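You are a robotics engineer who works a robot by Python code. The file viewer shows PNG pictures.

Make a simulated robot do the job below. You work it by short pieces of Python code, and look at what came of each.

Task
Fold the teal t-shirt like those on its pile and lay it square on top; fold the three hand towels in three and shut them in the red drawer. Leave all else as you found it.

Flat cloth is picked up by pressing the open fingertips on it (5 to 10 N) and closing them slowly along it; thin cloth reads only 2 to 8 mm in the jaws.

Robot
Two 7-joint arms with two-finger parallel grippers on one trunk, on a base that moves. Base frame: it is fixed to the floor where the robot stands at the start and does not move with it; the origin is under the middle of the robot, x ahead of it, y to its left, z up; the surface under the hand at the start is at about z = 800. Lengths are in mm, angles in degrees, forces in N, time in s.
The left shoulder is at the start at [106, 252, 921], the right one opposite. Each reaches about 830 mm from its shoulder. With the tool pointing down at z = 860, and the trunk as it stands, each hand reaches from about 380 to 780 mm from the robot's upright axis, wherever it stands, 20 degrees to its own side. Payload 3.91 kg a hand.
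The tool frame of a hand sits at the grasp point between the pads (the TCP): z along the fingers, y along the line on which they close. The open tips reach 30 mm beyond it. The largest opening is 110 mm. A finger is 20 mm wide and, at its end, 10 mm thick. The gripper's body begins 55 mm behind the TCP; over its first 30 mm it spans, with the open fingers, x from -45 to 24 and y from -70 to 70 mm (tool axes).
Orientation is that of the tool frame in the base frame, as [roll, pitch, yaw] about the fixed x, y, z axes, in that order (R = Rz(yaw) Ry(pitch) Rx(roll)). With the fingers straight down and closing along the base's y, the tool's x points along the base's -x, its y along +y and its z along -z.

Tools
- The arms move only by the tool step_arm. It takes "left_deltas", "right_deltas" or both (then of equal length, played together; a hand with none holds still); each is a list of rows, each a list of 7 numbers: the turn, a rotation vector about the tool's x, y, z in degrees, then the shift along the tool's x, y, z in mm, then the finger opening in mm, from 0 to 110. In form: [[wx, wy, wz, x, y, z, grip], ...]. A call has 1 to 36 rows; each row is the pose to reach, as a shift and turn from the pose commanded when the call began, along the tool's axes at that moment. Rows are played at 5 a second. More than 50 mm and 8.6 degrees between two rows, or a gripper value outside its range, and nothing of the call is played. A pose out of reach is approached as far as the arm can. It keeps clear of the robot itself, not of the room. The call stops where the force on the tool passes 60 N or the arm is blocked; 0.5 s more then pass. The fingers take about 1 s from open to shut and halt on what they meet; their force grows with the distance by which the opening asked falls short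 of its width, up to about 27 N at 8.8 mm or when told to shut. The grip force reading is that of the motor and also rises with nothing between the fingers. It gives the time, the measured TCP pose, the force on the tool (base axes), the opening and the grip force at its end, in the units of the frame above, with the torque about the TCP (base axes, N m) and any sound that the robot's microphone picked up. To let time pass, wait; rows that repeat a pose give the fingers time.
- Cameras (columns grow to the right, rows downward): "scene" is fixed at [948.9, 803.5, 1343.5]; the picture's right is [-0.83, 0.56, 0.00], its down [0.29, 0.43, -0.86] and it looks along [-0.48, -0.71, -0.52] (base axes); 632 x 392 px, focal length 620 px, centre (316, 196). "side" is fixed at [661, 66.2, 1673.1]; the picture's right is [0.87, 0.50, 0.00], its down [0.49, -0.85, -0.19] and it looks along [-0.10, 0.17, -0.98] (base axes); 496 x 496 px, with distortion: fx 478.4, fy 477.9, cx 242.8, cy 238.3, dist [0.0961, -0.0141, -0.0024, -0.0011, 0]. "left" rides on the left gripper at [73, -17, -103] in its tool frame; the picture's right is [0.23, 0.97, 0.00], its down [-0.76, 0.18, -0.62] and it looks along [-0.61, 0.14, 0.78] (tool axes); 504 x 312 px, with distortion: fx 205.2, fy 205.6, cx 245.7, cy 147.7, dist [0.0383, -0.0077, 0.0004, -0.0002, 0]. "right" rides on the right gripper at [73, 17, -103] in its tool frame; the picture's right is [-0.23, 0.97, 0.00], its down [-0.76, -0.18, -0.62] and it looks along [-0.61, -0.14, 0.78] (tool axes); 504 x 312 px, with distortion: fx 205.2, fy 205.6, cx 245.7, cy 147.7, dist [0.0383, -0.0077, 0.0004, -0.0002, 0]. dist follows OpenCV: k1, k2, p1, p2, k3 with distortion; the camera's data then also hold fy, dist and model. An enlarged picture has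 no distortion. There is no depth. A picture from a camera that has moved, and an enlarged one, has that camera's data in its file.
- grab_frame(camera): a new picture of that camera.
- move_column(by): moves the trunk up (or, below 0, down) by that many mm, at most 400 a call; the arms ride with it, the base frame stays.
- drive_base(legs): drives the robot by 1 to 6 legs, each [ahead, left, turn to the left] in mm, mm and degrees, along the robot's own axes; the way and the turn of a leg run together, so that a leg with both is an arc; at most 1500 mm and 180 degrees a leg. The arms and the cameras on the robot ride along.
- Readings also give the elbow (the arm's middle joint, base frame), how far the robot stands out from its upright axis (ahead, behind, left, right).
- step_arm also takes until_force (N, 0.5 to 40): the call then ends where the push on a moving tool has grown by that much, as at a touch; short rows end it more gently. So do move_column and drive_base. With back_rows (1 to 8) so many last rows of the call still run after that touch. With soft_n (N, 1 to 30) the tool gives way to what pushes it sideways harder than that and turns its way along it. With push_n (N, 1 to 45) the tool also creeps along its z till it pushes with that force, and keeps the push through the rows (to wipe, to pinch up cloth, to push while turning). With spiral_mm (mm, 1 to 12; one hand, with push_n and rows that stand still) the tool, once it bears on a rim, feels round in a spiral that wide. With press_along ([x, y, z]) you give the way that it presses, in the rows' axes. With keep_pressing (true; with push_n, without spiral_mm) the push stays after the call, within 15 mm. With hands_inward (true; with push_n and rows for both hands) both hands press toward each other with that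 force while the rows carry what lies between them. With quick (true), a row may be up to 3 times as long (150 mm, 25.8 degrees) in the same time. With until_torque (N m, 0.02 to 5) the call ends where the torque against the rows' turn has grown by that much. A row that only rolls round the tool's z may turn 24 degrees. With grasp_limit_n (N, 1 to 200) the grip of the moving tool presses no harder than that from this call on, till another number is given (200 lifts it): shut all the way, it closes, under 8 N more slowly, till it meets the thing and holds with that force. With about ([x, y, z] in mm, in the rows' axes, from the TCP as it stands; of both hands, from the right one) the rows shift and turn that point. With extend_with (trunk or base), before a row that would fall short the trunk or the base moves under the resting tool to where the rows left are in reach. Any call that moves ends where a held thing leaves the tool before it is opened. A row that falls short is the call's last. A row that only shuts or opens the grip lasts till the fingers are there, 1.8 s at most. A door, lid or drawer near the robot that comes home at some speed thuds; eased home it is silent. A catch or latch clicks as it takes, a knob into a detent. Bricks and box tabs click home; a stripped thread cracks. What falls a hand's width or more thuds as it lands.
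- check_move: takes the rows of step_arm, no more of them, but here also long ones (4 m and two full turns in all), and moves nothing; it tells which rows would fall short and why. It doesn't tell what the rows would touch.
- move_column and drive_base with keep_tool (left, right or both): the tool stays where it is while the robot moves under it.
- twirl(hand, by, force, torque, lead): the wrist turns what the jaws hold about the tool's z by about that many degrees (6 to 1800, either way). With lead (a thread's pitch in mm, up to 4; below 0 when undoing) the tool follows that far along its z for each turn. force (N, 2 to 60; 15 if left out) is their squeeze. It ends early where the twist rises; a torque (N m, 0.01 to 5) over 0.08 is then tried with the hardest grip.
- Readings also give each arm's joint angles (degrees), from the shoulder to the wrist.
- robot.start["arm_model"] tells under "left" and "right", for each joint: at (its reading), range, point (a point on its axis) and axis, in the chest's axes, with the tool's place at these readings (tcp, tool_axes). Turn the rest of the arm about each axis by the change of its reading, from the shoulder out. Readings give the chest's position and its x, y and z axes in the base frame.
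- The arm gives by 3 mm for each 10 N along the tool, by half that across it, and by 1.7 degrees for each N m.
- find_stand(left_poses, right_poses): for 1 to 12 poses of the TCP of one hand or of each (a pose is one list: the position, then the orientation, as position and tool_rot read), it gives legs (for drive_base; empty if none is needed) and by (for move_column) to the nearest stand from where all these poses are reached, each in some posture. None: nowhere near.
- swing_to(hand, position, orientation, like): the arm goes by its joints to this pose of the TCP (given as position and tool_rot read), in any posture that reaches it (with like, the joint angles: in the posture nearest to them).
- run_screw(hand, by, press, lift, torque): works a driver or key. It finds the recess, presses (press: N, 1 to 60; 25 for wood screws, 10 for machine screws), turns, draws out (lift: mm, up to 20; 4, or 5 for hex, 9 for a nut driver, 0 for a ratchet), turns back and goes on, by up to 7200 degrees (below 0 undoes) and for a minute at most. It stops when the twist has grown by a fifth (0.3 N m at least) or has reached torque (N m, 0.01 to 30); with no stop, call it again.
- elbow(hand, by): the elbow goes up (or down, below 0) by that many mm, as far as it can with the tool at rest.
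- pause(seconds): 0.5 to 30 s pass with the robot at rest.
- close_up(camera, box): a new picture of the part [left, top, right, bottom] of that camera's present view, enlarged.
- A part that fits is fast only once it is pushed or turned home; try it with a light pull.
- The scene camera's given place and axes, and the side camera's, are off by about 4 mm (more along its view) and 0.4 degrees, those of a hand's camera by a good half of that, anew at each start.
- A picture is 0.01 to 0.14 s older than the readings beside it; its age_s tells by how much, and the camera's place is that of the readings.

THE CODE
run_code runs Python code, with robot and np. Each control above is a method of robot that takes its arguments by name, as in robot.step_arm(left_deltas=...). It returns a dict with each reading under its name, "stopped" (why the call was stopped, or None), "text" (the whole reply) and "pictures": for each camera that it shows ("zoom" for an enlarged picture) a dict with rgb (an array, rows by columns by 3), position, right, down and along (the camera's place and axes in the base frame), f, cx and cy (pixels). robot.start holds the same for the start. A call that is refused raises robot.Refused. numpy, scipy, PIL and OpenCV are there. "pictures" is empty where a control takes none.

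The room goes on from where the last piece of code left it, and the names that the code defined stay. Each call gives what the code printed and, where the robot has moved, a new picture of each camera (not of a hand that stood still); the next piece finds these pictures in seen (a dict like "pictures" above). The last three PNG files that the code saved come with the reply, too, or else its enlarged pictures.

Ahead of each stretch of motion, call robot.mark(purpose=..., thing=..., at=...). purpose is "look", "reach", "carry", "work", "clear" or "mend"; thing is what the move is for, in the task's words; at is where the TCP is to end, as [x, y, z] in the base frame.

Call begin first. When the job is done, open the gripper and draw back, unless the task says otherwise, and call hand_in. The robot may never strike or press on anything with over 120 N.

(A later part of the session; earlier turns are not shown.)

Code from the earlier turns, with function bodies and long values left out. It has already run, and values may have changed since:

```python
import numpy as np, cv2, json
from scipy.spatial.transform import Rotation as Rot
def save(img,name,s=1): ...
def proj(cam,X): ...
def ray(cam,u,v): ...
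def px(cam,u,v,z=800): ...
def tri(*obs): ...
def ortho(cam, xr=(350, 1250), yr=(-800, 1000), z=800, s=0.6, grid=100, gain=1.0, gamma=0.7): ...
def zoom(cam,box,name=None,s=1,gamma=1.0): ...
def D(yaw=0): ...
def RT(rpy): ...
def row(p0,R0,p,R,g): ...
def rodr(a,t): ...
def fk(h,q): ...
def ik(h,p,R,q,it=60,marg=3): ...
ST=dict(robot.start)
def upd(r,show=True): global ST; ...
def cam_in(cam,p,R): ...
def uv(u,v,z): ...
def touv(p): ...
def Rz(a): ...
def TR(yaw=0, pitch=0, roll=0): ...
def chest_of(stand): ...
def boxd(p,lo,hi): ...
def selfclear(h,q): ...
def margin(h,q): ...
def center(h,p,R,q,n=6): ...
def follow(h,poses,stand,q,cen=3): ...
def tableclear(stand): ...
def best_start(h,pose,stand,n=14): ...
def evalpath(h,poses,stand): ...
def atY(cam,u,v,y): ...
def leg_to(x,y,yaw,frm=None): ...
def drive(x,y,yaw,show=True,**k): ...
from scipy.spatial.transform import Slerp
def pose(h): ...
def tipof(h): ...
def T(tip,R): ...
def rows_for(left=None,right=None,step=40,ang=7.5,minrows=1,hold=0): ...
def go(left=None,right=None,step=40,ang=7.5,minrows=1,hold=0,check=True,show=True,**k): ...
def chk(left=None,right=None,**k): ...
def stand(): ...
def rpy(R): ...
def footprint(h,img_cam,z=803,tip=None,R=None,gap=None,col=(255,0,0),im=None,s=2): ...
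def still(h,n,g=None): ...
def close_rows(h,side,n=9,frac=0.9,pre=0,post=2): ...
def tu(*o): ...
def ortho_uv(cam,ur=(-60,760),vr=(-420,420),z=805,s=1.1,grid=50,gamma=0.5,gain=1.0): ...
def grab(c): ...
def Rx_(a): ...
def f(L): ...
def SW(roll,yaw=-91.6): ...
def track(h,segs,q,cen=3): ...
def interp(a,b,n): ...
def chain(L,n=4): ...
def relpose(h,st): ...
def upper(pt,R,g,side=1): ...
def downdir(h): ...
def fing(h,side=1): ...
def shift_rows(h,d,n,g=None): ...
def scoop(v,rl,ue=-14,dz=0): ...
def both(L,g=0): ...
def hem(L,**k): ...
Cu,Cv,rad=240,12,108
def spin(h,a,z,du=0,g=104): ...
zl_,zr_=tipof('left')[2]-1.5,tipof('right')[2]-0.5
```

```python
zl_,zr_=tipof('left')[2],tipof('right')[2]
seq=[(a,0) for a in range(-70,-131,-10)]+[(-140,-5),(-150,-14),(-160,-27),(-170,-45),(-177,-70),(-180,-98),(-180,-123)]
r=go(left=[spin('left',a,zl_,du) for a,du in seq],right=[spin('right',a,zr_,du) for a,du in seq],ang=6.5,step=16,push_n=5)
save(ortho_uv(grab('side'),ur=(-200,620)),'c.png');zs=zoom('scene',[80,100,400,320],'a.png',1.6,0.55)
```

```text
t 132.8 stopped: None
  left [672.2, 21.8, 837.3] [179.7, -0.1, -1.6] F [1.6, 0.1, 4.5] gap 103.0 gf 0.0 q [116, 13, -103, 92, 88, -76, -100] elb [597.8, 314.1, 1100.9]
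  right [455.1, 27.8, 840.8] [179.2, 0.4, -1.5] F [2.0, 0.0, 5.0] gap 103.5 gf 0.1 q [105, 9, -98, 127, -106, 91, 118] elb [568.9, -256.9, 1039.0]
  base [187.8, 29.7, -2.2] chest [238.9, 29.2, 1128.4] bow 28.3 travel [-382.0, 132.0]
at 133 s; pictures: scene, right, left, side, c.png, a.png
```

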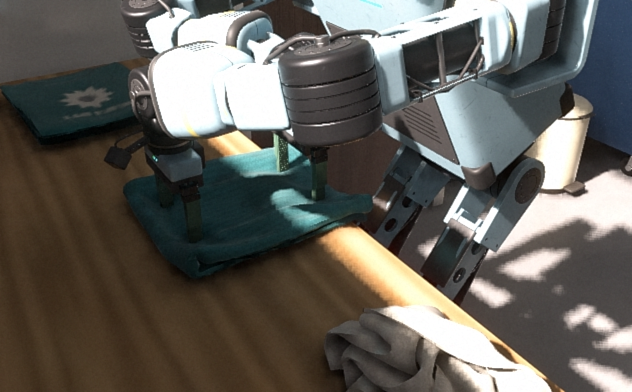

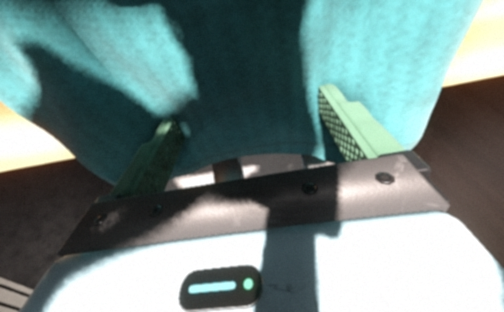

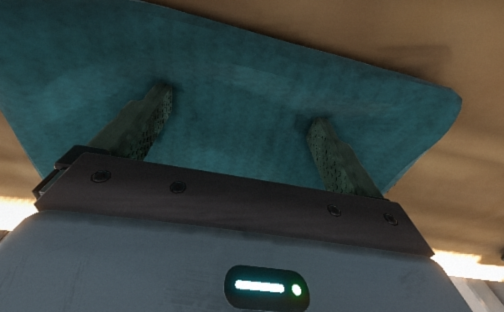

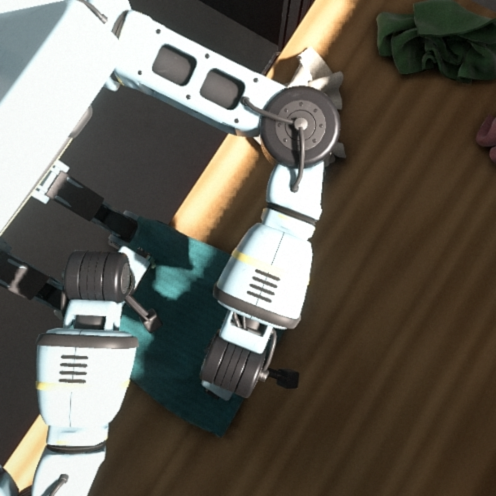

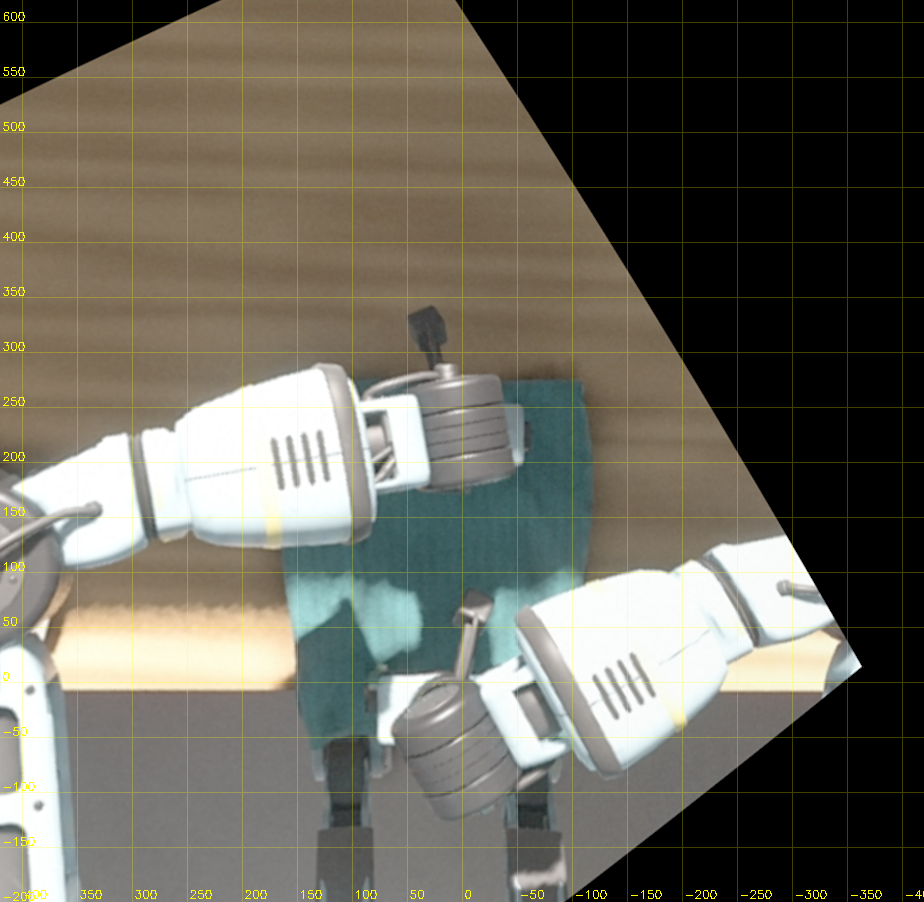

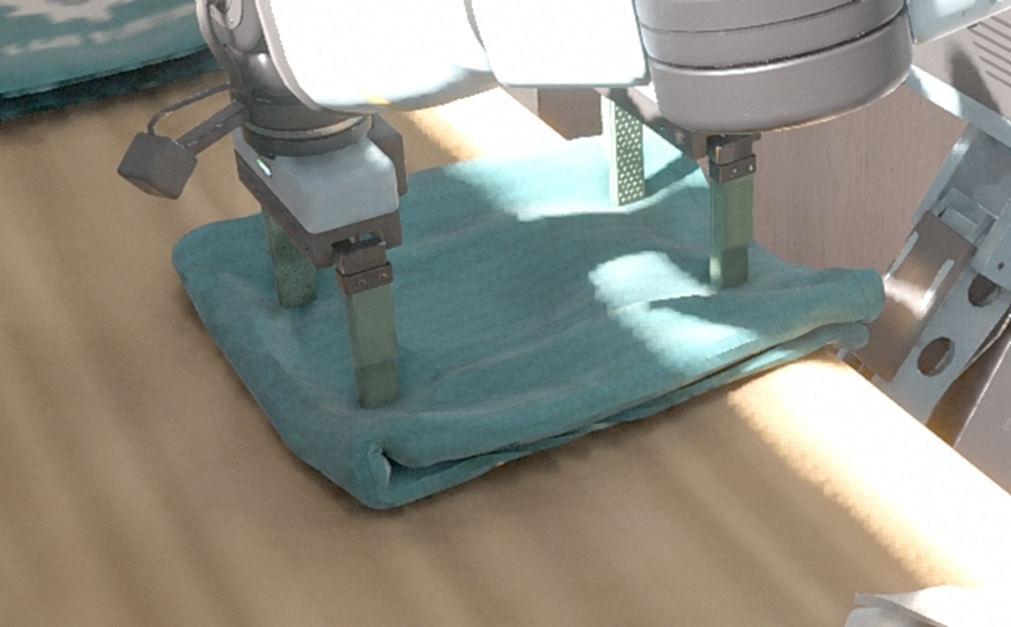

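```python
PA=1.5  # pile's turn
PU=Rz(PA).apply([0,-1,0]); PV=Rz(PA).apply([1,0,0]); PO=np.array([645.,-382,0])
def pl(a,b,z): return PO+a*PU+b*PV+np.array([0,0,z])
def PR(roll): return TR(-180+PA,0,roll)
def laypath(h):
    b=100 if h=='left' else -100
    return [(pl(0,b,1135),PR(0)),(pl(70,b,1060),PR(0)),(pl(150,b,985),PR(0)),(pl(230,b,905),PR(-5)),(pl(293,b,845),PR(-10))]
res=[]
for yaw in (-35,-42,-50,-56):
  for bx in (190,220,250):
    for by in (-170,-210,-250,-290):
        st=(bx,by,yaw)
        if tableclear(st)<35: continue
        o=[]
        for h,q in (('left',[140,30,-90,100,100,-90,-60]),('right',[140,10,-90,110,-80,90,60])):
            w,mg,cl,qs=follow(h,f(laypath(h)),st,np.array(q,float),4)
            cp,cR=chest_of(st); ey=min((cR@fk(h,x)[2][3]+cp)[1] for x in qs)
            o.append((round(w),round(mg),round(cl),round(ey)))
        if o[0][0]<5 and o[1][0]<5: print(st,round(tableclear(st)),o)
```

```text
(250, -290, -42) 66 [(0, 9, 135, -419), (0, 15, -29, -824)]
(220, -290, -50) 79 [(0, 4, 165, -411), (0, 4, -28, -778)]
(250, -250, -50) 50 [(0, 7, 142, -416), (0, 13, -19, -758)]
(250, -290, -50) 49 [(0, 6, 135, -407), (0, 8, -48, -794)]
(220, -250, -56) 68 [(0, 3, 174, -412), (0, 3, -15, -711)]
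(250, -210, -56) 39 [(2, 6, 152, -427), (0, 12, -3, -691)]
(250, -250, -56) 38 [(0, 3, 146, -407), (0, 7, -35, -731)]
at 133 s; pictures: none, as the robot has not moved
```

```python
robot.mark(purpose='clear',thing='teal t-shirt',at=[float(x) for x in uv(120,200,960)])
r=go(left=[spin('left',-180,850,-123),(uv(200,70,900),TR(-165),100),(uv(150,210,935),TR(-125,0,10),90)],
     right=[spin('right',-180,850,-123),(uv(40,-40,900),TR(-190),100),(uv(130,-180,935),TR(-215),90)],step=45)
robot.mark(purpose='reach',thing='teal t-shirt',at=[float(x) for x in uv(-45,120,815)])
r=drive(-115,45,-2)
save(ortho_uv(grab('side'),ur=(-200,620)),'c.png');zs=zoom('scene',[80,100,400,320],'a.png',1.6,0.55)
def SL(roll,y=0): return TR(-91.6+y,0,roll)
def SR(roll,y=0): return TR(88.4+y,0,-roll)
for h,v,F in (('left',122,SL),('right',-82,SR)):
    for q in best_start(h,(T(uv(-120,v,860),F(65)),F(65)),stand()): print(h,np.round(q),round(margin(h,q)))
    q=ik(h,chest_of(stand())[1].T@(T(uv(-120,v,860),F(65))-chest_of(stand())[0]),chest_of(stand())[1].T@F(65).as_matrix(),[110,25,-120,118,15,-80,30])[0]
    track(h,[(stand(),chain([(uv(-120,v,860),F(65)),(uv(-90,v,812),F(78)),(uv(-18,v,812),F(78))])),(stand(),chain([(uv(-18,v,812),F(78)),(uv(0,v,950),F(45)),(uv(50,v,1160),F(10))]))],q)
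```

```text
t 135.7 stopped: None
  left [596.2, 223.7, 964.3] [170.4, 0.1, 55.1] F [0.7, 0.2, -0.4] gap 90.2 gf 0.1 q [131, 57, -98, 134, 91, -81, -46] elb [477.0, 536.1, 1161.1]
  right [568.1, -169.4, 962.7] [-179.7, 0.3, -35.4] F [-0.1, 0.2, -0.1] gap 90.4 gf 0.0 q [114, 49, -79, 130, -86, 98, 114] elb [479.0, -463.3, 1106.9]
  base [187.8, 29.7, -2.2] chest [239.1, 29.3, 1127.6] bow 28.4 travel [-382.0, 132.0]
t 138.1 stopped: None
  left [296.4, 241.5, 964.0] [170.5, -0.1, 55.4] F [0.6, 0.5, -0.3] gap 90.2 gf 0.0 q [131, 57, -98, 134, 91, -81, -46] elb [175.9, 553.0, 1160.2]
  right [271.4, -152.1, 962.8] [-179.7, 0.2, -34.9] F [-0.2, 0.1, 0.0] gap 90.4 gf 0.0 q [114, 49, -79, 130, -86, 98, 114] elb [185.1, -445.9, 1107.3]
  base [-109.4, 45.6, -1.9] chest [-59.4, 44.1, 1127.4] bow 28.3 travel [-382.0, 132.0]
left [ 124.   13. -136.  140.   14. -109.   51.] 4
left [ 133.    2. -144.  140. -158.  104. -115.] 3
left [  69.   34.  -85.  140.  -22. -104.  -10.] 4
left [ 41.  25. -58. 140. 147.  91. 145.] 4
    left (-109.4, 45.6, -1.9) err 0 marg 4 clear 78 [[117, 19, -130, 140, 7, -110, 40], [72, 33, -89, 116, -34, -83, 3]] elb [172. 446. 904.]
    left (-109.4, 45.6, -1.9) err 0 marg 14 clear 121 [[70, 33, -86, 116, -35, -82, 2], [147, 15, -92, 61, 105, -101, -43]] elb [ 255.  343. 1273.]
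right [ 134.   -0. -142.  138. -156.  103. -115.] 5
right [ 126.    9. -136.  138.   17. -108.   53.] 6
right [  70.   31.  -86.  138.  -22. -105.  -10.] 6
right [ 42.  23. -60. 138. 146.  91. 145.] 6
    right (-109.4, 45.6, -1.9) err 0 marg 3 clear 79 [[120, 15, -131, 138, 11, -110, 44], [75, 31, -92, 114, -32, -85, 5]] elb [ 161. -360.  910.]
    right (-109.4, 45.6, -1.9) err 0 marg 14 clear 112 [[73, 31, -89, 114, -34, -84, 3], [147, 12, -92, 59, 105, -101, -43]] elb [ 237. -260. 1273.]
at 138 s; pictures: scene, right, left, side, c.png, a.png
```

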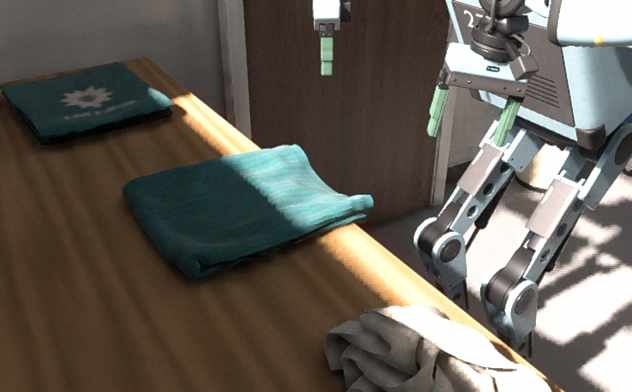

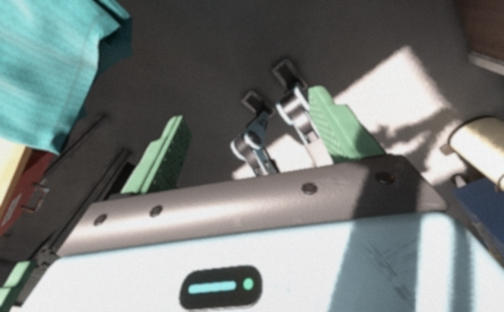

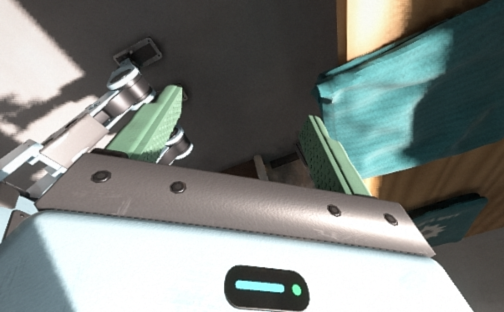

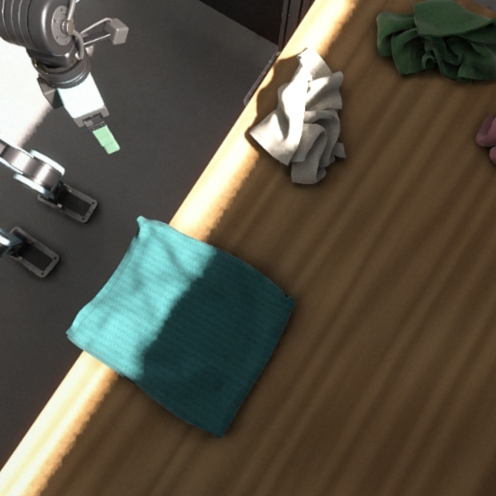

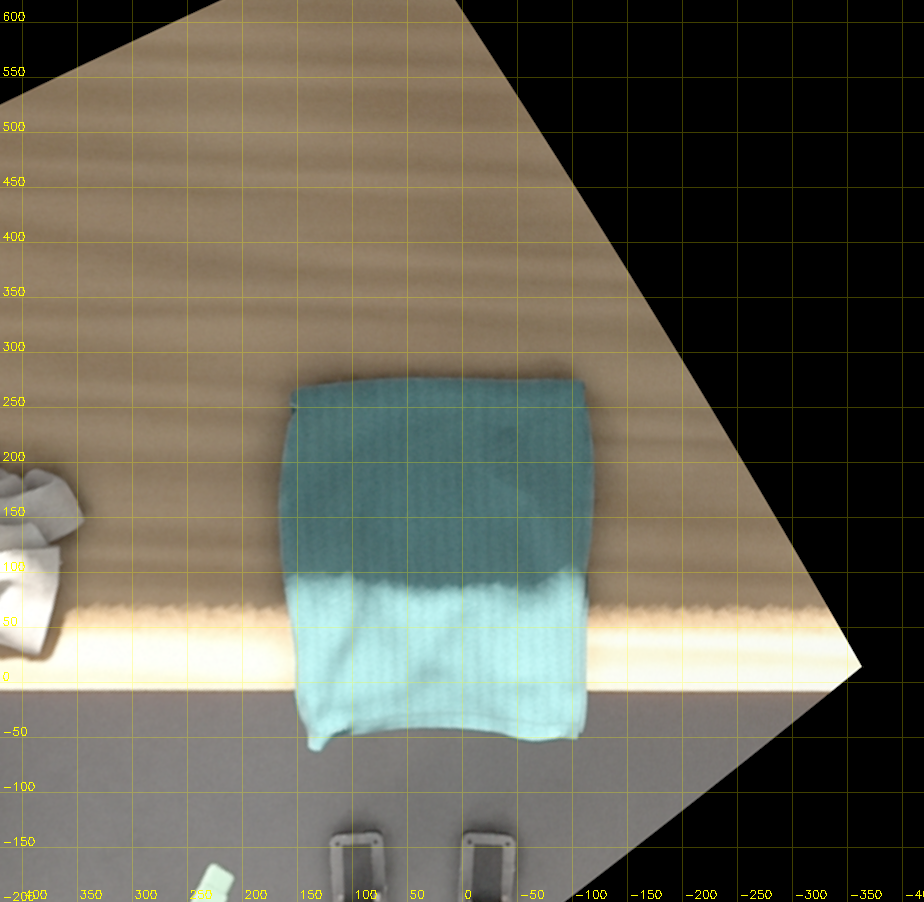

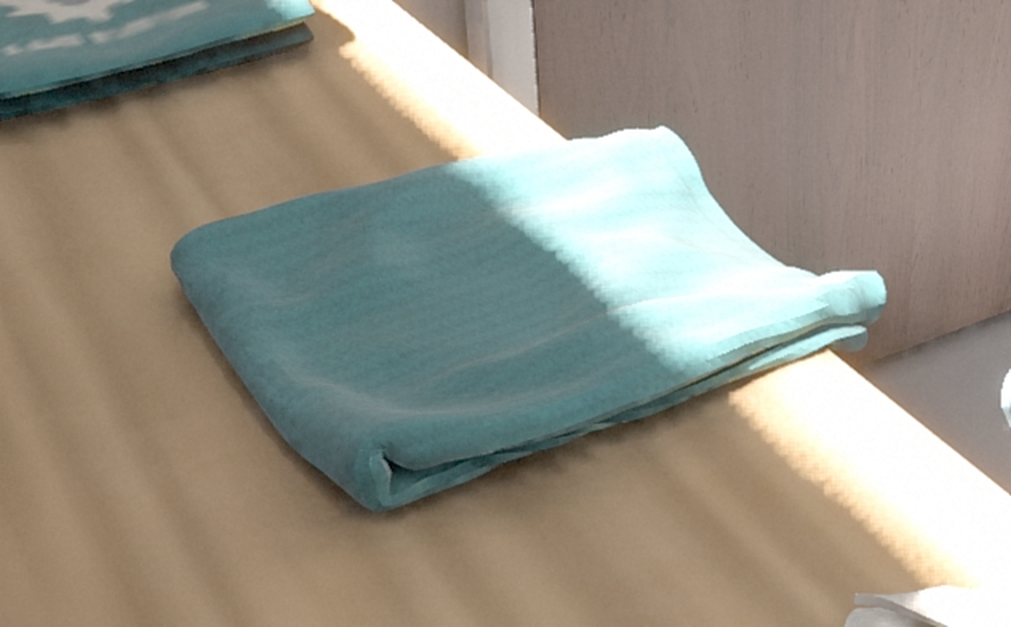

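```python
r=drive(-182,47,-1.9,show=False)
Rr=SR(55); tp=uv(-150,-130,900)
q=ik('right',chest_of(stand())[1].T@(T(tp,Rr)-chest_of(stand())[0]),chest_of(stand())[1].T@Rr.as_matrix(),[105,30,-100,125,25,-90,20])[0]
print(np.round(q))
try:
    r=upd(robot.swing_to(hand='right',position=[float(x) for x in T(tp,Rr)],orientation=rpy(Rr),like=[float(x) for x in q]))
except robot.Refused as e: print('refused',e)
chk(left=[(uv(-150,170,890),SL(55),90),(uv(-105,124,820),SL(76),84),(uv(-18,122,812),SL(78),80)])
```

```text
[ 112.   40. -105.  140.   19.  -95.   13.]
t 144.9 stopped: None
  left [221.2, 243.7, 963.9] [170.5, 0.0, 55.5] F [0.7, 0.2, -0.3] gap 90.2 gf 0.1 q [131, 57, -98, 134, 91, -81, -46] elb [100.0, 555.1, 1159.9]
  right [266.5, -109.5, 917.1] [-124.9, 0.2, -91.4] F [-0.2, 0.1, -0.3] gap 90.4 gf 0.0 q [114, 40, -108, 141, 18, -94, 16] elb [142.0, -406.9, 1089.0]
  base [-183.3, 46.7, -2.0] chest [-134.2, 45.7, 1127.6] bow 28.4 travel [-382.0, 132.0]
13 left hand would fall short: row 5, 6 (row 5: joint 4 at its end (1 is at the shoulder); short by 11.0 mm and 6.0 degrees; another posture of the arm reaches the last pose; with extend_with the robot looks for a place from which the rows are in reach)
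at 145 s; pictures: scene, right, left, side
```

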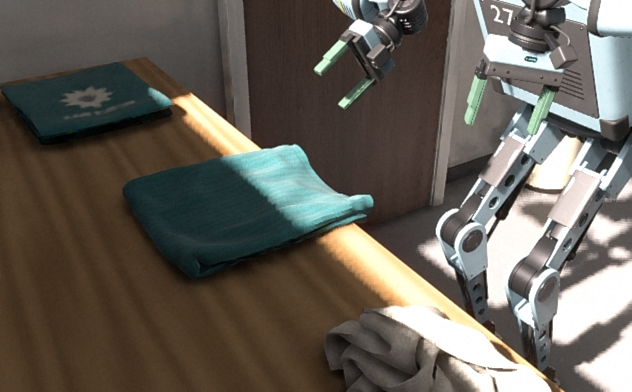

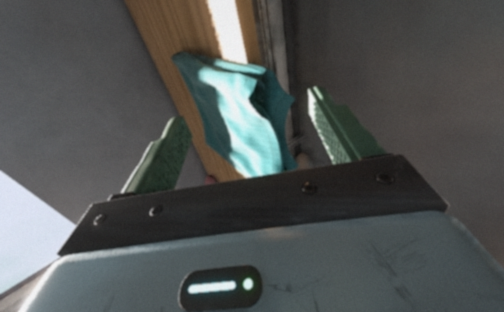

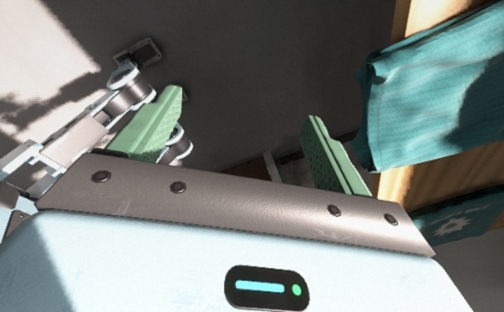

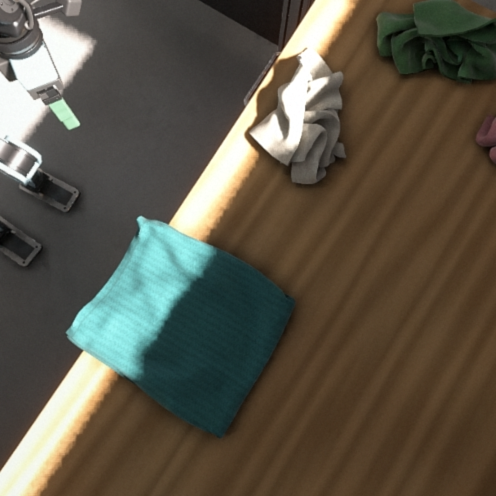

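```python
vl,vr=122,-84
Lw=[(uv(-115,140,885),SL(48),90),(uv(-90,vl,815),SL(74),90),(uv(-20,vl,806),SL(78),90)]
Rw=[(uv(-115,-100,865),SR(62),90),(uv(-90,vr,815),SR(74),90),(uv(-20,vr,808),SR(78),90)]
r=go(left=Lw,right=Rw,step=30)
zl=zoom('left',[130,30,370,180],'a.png',2,0.6);zr=zoom('right',[130,30,370,180],'b.png',2,0.6);zs=zoom('scene',[240,100,440,260],'c.png',1.6,0.6)
```

```text
t 148.2 stopped: None
  left [398.9, 138.9, 812.2] [101.8, 0.0, 88.4] F [0.1, 0.1, -0.7] gap 90.2 gf 0.1 q [102, 25, -120, 103, -16, -84, 30] elb [191.0, 403.8, 1017.1]
  right [393.7, -68.1, 814.3] [-102.0, -0.3, -91.9] F [-0.6, 0.1, -0.2] gap 90.4 gf 0.0 q [102, 23, -118, 102, -15, -84, 28] elb [171.0, -322.8, 1014.1]
  base [-183.4, 46.6, -2.0] chest [-134.3, 45.8, 1127.5] bow 28.4 travel [-382.0, 132.0]
at 148 s; pictures: scene, right, left, side, a.png, b.png, c.png
```

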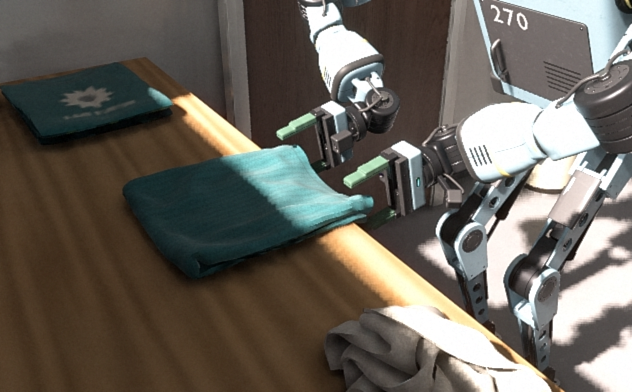

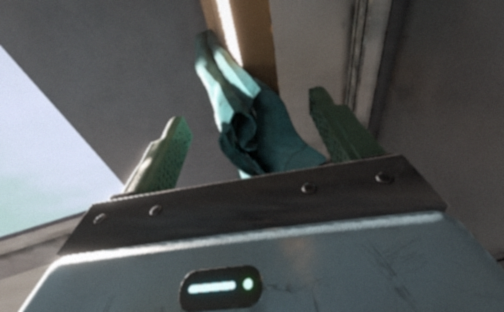

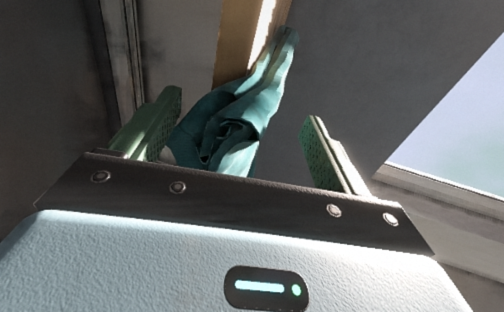

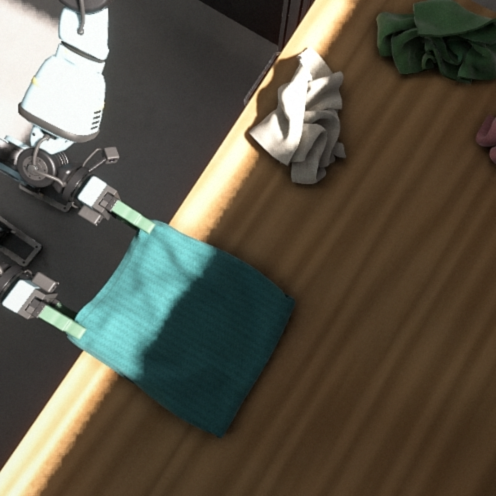

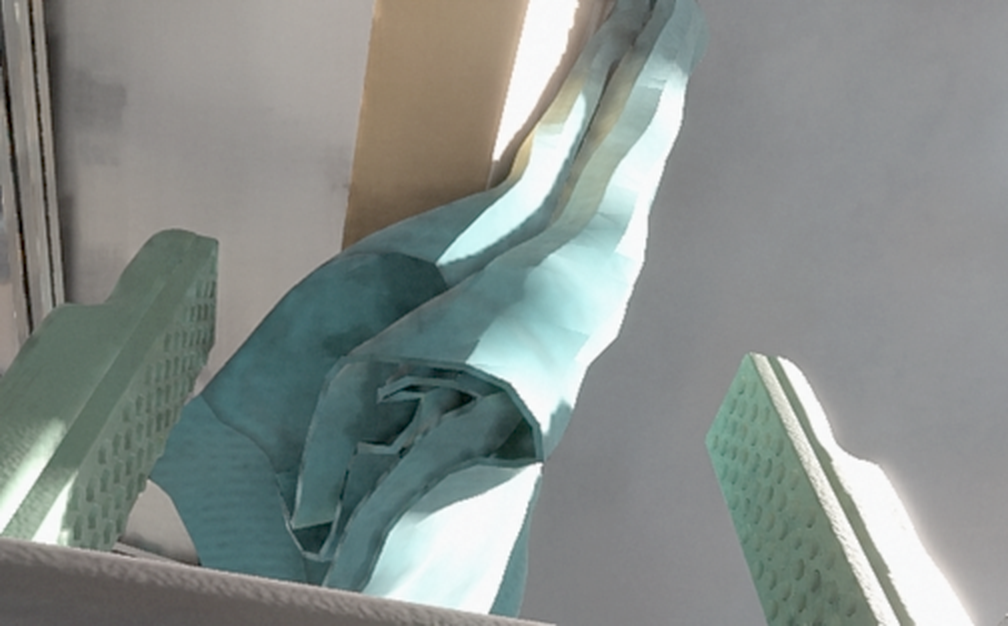

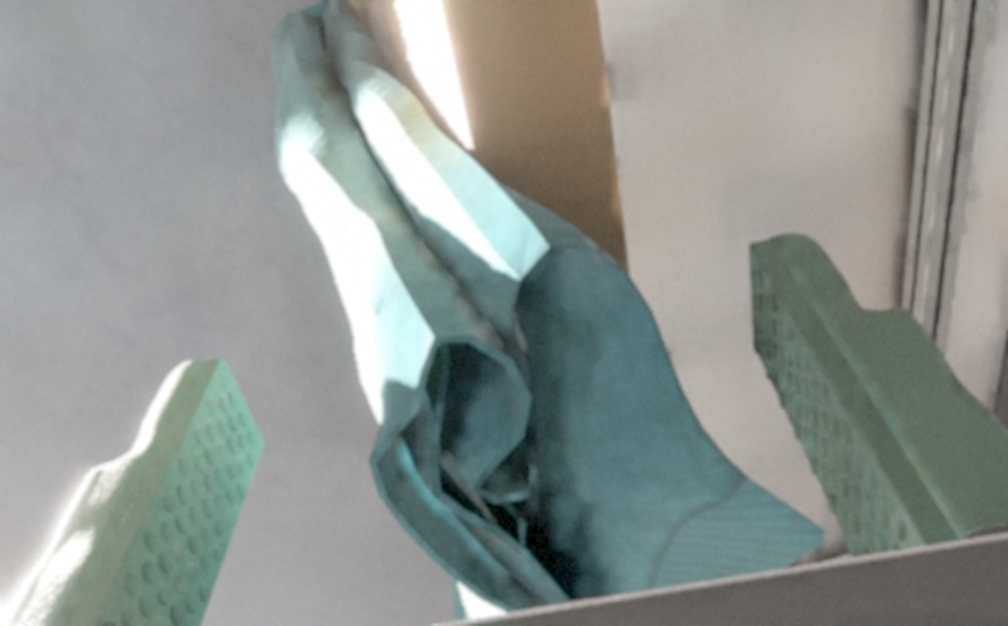

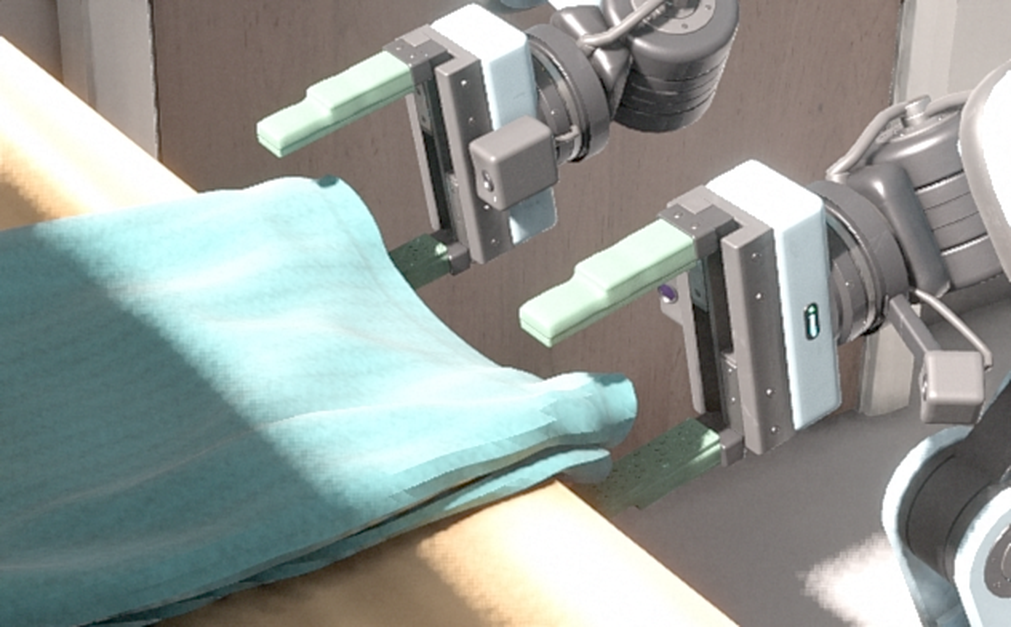

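```python
def scoop2(v,R,side,ue=-16,dz=0):
    return [(upper(uv(ue-1,v,760+dz),R,90,side),R,90),(upper(uv(ue,v,780+dz),R,62,side),R,62),(upper(uv(ue+1,v,796+dz),R,30,side),R,30),(upper(uv(ue+1,v,803+dz),R,11,side),R,0)]
r=go(left=scoop2(vl,SL(78),-1),right=scoop2(vr,SR(78),+1,ue=-17,dz=2),step=6,ang=5,minrows=9,hold=3)
zl=zoom('left',[130,30,370,180],'a.png',2,0.6);zr=zoom('right',[130,30,370,180],'b.png',2,0.6);zs=zoom('scene',[240,100,440,260],'c.png',1.6,0.6)
```

```text
t 150.7 stopped: None
  left [405.5, 138.5, 815.2] [102.1, -0.3, 88.5] F [0.7, 0.4, 0.2] gap 7.6 gf 24.8 q [102, 25, -119, 102, -15, -83, 28] elb [192.1, 404.0, 1018.0]
  right [398.5, -67.1, 816.9] [-102.0, 0.2, -91.4] F [0.7, -0.1, 1.2] gap 7.8 gf 27.6 q [102, 23, -118, 102, -15, -83, 29] elb [173.1, -323.0, 1017.0]
  base [-183.3, 46.6, -2.0] chest [-134.2, 45.8, 1127.3] bow 28.4 travel [-382.0, 132.0]
at 151 s; pictures: scene, right, left, side, a.png, b.png, c.png
```

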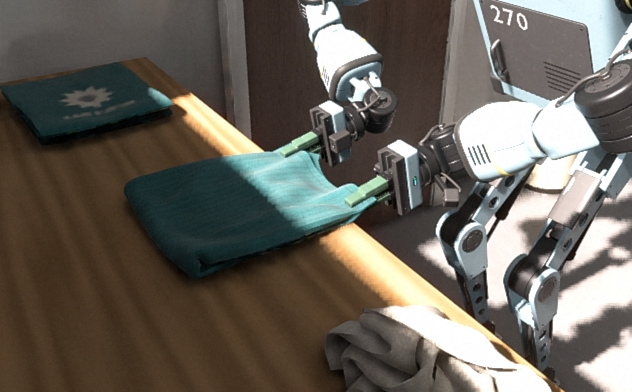

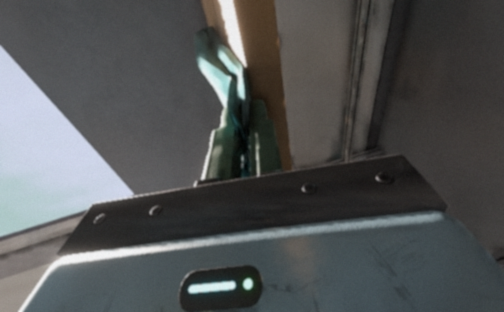

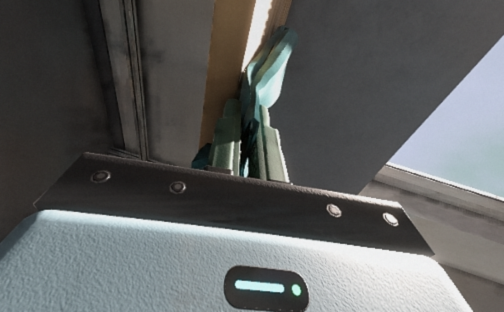

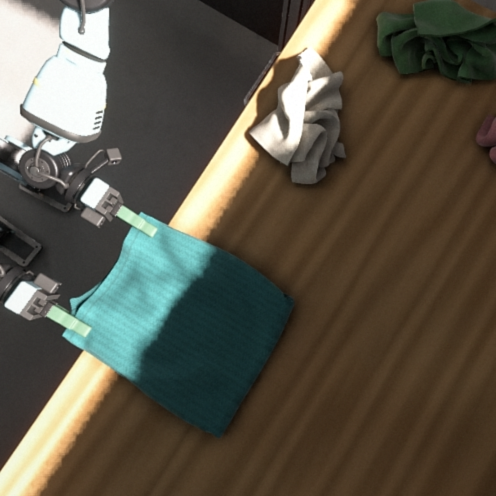

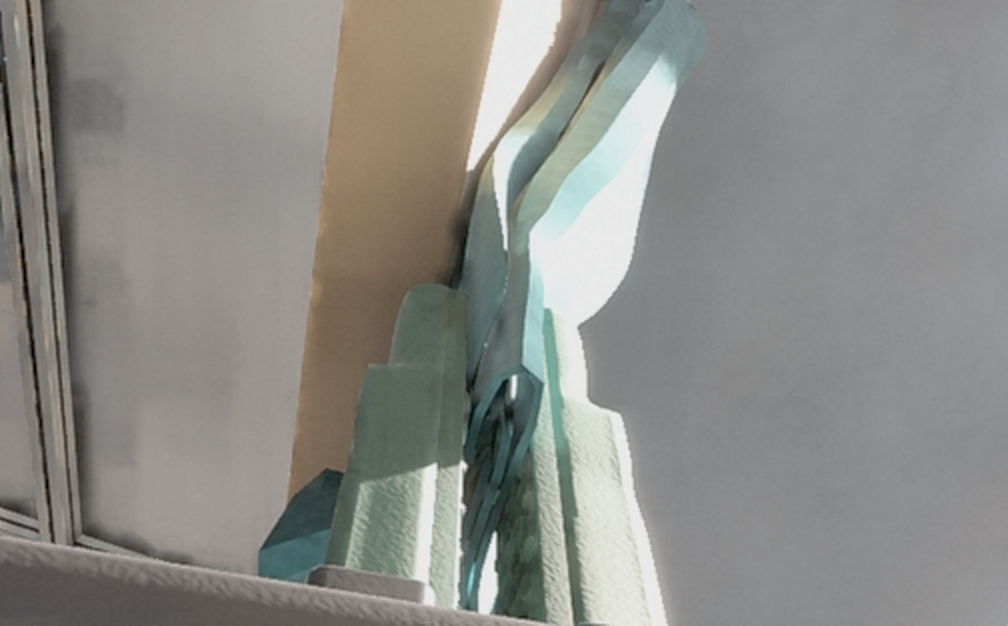

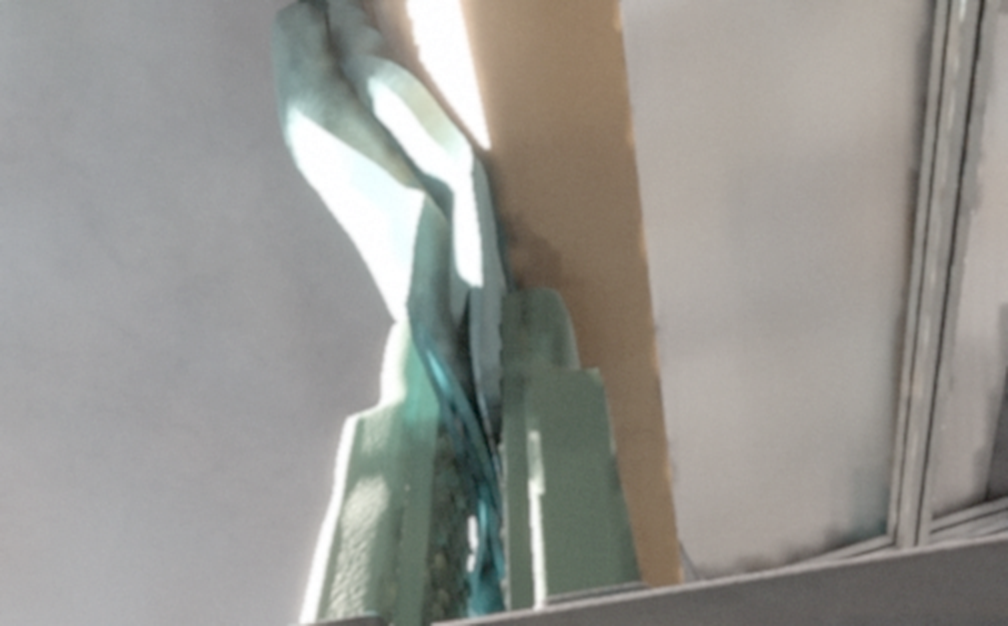

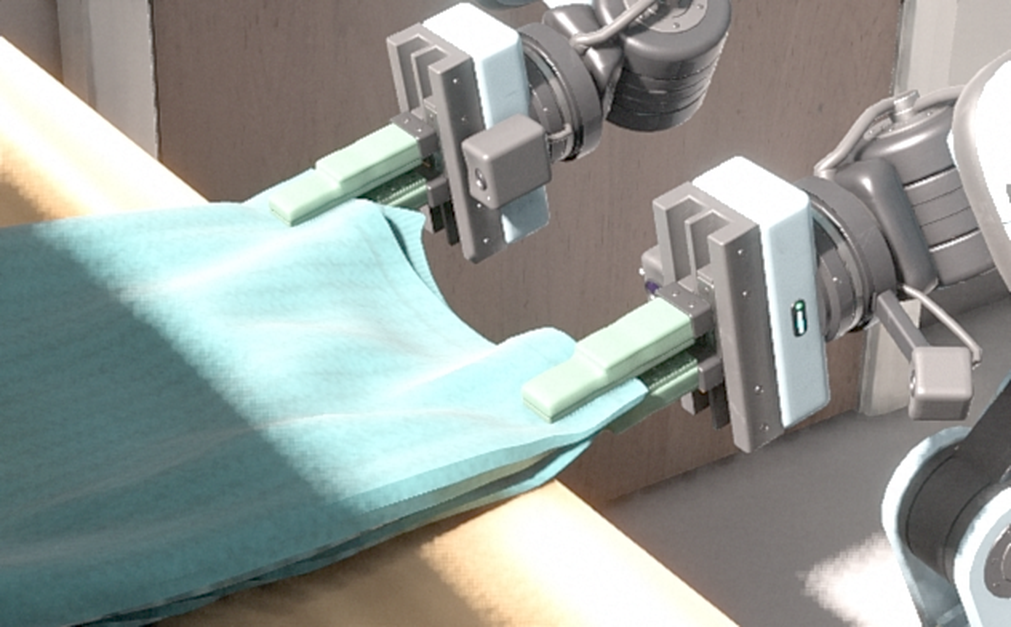

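```python
robot.mark(purpose='carry',thing='teal t-shirt',at=[float(x) for x in pl(290,100,875)])
L=[(-10,830,74),(5,900,58),(20,990,38),(25,1080,22),(15,1145,12)]
r=go(left=[(uv(u,vl,z),SL(rl),0) for u,z,rl in L],right=[(uv(u,vr,z),SR(rl),0) for u,z,rl in L],step=20)
zs=zoom('scene',[150,0,450,260],'c.png',1.6,0.9)
```

```text
t 155.1 stopped: None
  left [457.0, 138.9, 1173.2] [167.8, 0.3, 88.1] F [0.2, -0.1, -0.9] gap 7.6 gf 25.0 q [142, 12, -88, 53, 97, -100, -48] elb [195.0, 328.1, 1252.0]
  right [451.7, -67.8, 1173.3] [-167.9, -0.2, -91.8] F [-0.1, 0.4, -0.8] gap 7.6 gf 27.0 q [141, 9, -87, 51, 95, -101, -48] elb [181.1, -238.9, 1249.9]
  base [-183.4, 46.6, -2.0] chest [-134.2, 45.8, 1127.4] bow 28.4 travel [-382.0, 132.0]
at 156 s; pictures: scene, right, left, side, c.png
```

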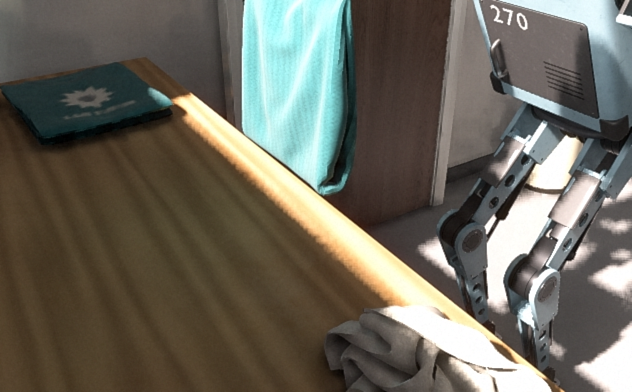

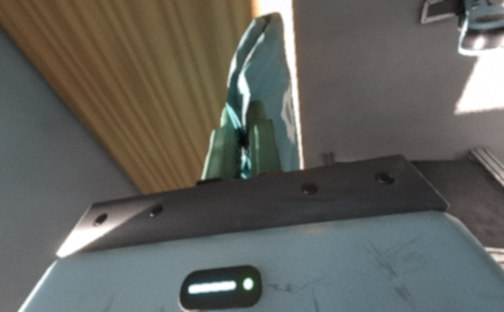

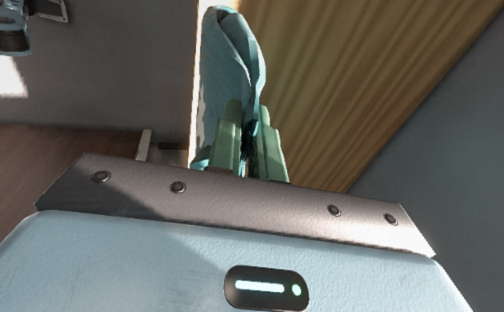

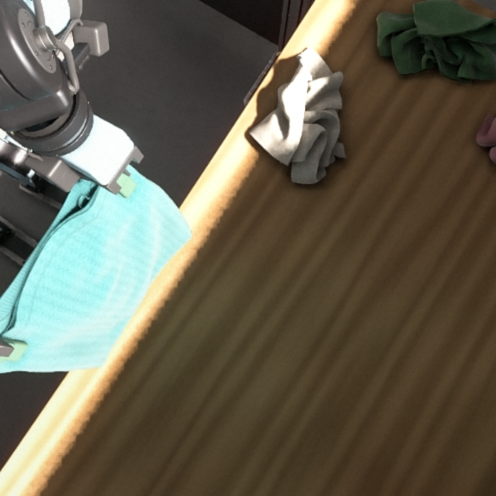

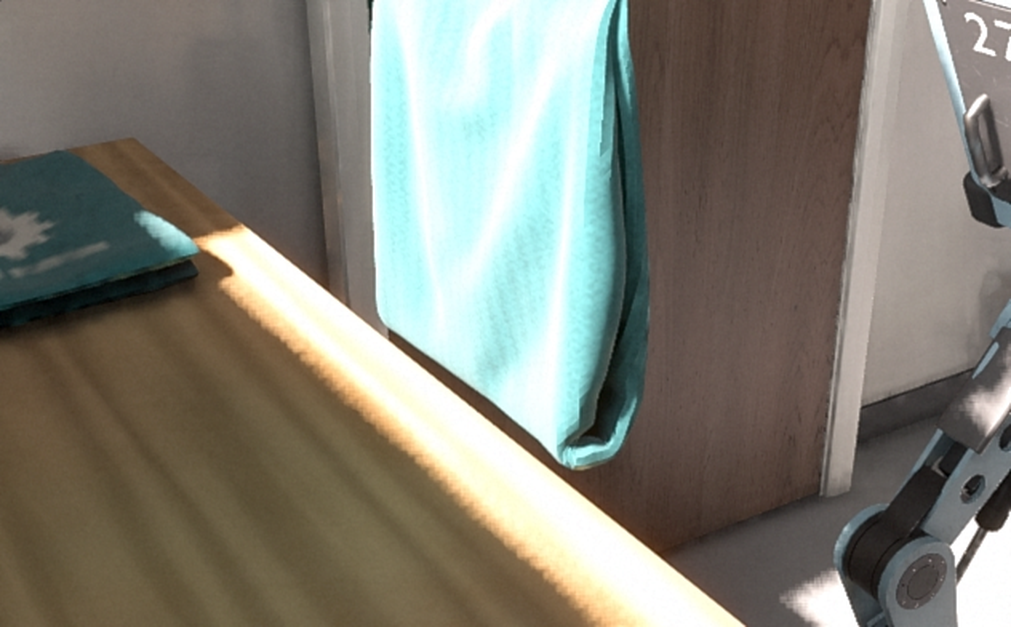

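```python
def xfer(tip,R,st_from,st_to):
    d=Rz(st_to[2]-st_from[2]); return d.apply(np.array(tip)-[st_from[0],st_from[1],0])+[st_to[0],st_to[1],0], d*R
def PL(roll): return TR(-180+PA,0,roll)
def PRr(roll): return TR(PA,0,-roll)
S1=(218,-105,-50)
hb=103
tl,Rl=xfer(pl(-25,hb,1145),PL(0),S1,stand()); tr,Rr=xfer(pl(-25,-hb,1145),PRr(0),S1,stand())
# keep the span between the hands on the way
c0=(tipof('left')+tipof('right'))/2; c1=(tl+tr)/2
d0=(tipof('left')-tipof('right')); d1=tl-tr
a0=np.degrees(np.arctan2(d0[1],d0[0])); a1=np.degrees(np.arctan2(d1[1],d1[0]))
Lw=[];Rw=[]
for t in (0.33,0.66,1):
    c=c0+(c1-c0)*t; d=Rz(a0+(a1-a0)*t).apply([hb,0,0])
    Lw.append((c+d,Slerp([0,1],Rot.concatenate([pose('left')[1],Rl]))(t),0)); Rw.append((c-d,Slerp([0,1],Rot.concatenate([pose('right')[1],Rr]))(t),0))
print(np.linalg.norm(d0),a0,a1)
r=go(left=Lw,right=Rw,step=22,ang=5)
r=drive(*S1)
zs=zoom('scene',[0,0,250,160],'c.png',1.6,0.7)
```

```text
206.66799461938948 88.5304886579149 49.49999999999999
t 161.8 stopped: None
  left [356.5, 272.7, 1176.0] [-179.7, 0.1, 49.7] F [0.1, 0.1, -1.1] gap 7.4 gf 24.9 q [147, 37, -91, 80, 111, -110, -82] elb [144.9, 466.1, 1253.8]
  right [222.1, 115.1, 1176.5] [179.7, 0.0, -130.5] F [0.0, 0.1, -0.8] gap 7.6 gf 26.7 q [148, -1, -81, 78, 118, -103, 34] elb [164.1, -176.9, 1285.0]
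  base [-183.3, 46.6, -2.0] chest [-133.9, 45.9, 1127.4] bow 28.4 travel [-382.0, 132.0]
t 165.0 stopped: None
  left [734.0, -354.4, 1175.8] [-179.7, 0.1, 1.3] F [0.4, -0.4, -1.1] gap 7.4 gf 24.8 q [147, 37, -91, 80, 111, -110, -82] elb [738.9, -68.2, 1254.0]
  right [527.2, -358.4, 1175.9] [179.7, 0.0, -179.0] F [0.1, 0.3, -0.8] gap 7.6 gf 26.6 q [148, -1, -81, 78, 118, -103, 34] elb [269.0, -507.9, 1284.9]
  base [208.0, -100.6, -50.4] chest [239.3, -137.6, 1127.1] bow 28.4 travel [-382.0, 132.0]
at 165 s; pictures: scene, right, left, side, c.png
```

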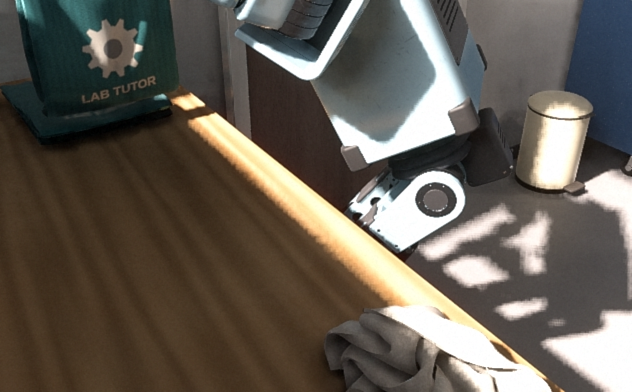

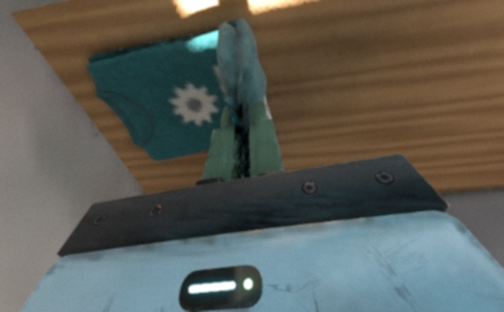

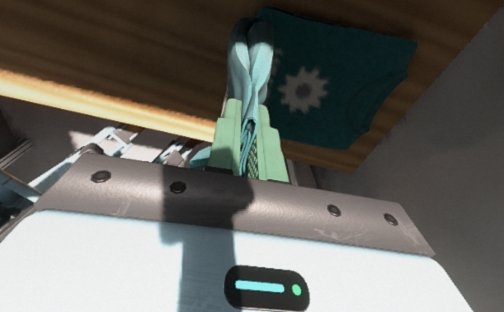

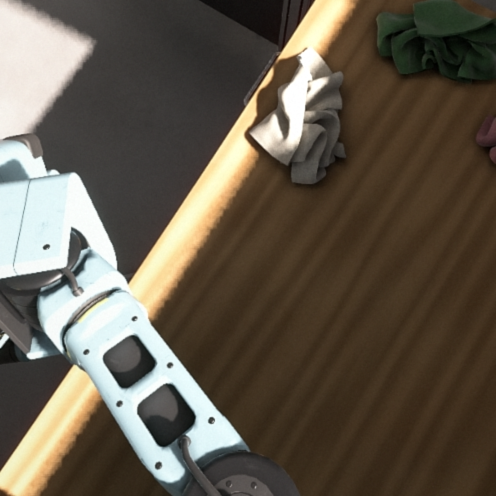

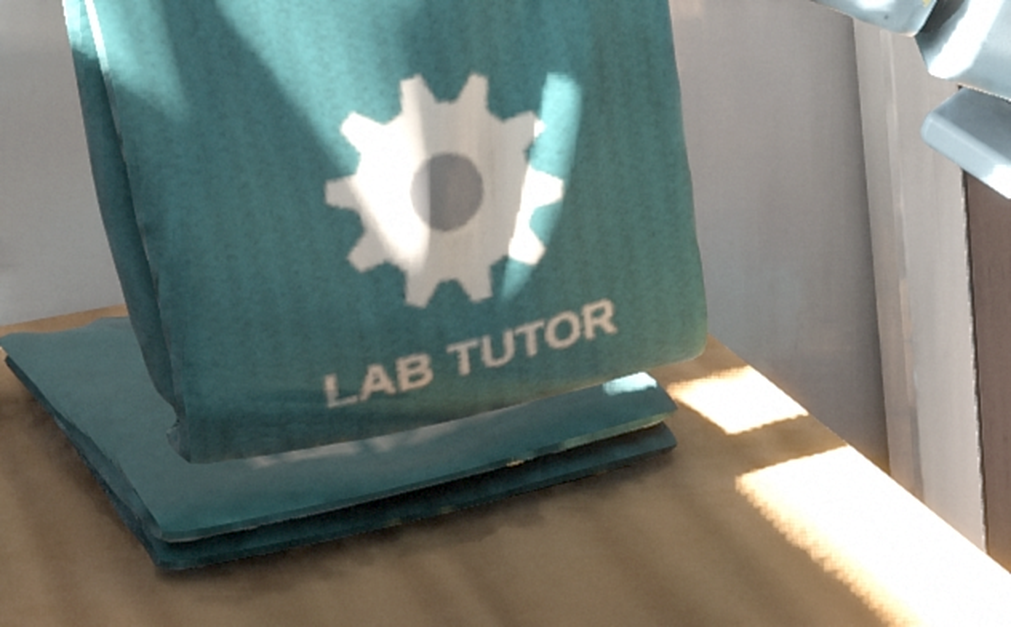

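```python
zr=zoom('right',[60,0,320,170],'a.png',2,0.5);zl=zoom('left',[200,0,460,170],'b.png',2,0.45)
def ortho_p(cam,z=826,ar=(-100,480),br=(-230,230),s=1.3,gamma=0.5):
    c=dict(cam); Rm=np.array([PU,PV,[0,0,1]]); c['position']=Rm@(cam['position']-PO)
    for k in ('right','down','along'): c[k]=Rm@cam[k]
    return ortho(c,xr=ar,yr=br,z=z,s=s,grid=50,gamma=gamma)
save(np.hstack([ortho_p(seen['right']),ortho_p(seen['left'],gamma=0.4)]),'c.png')
```

```text
at 167 s; pictures: a.png, b.png, c.png
```

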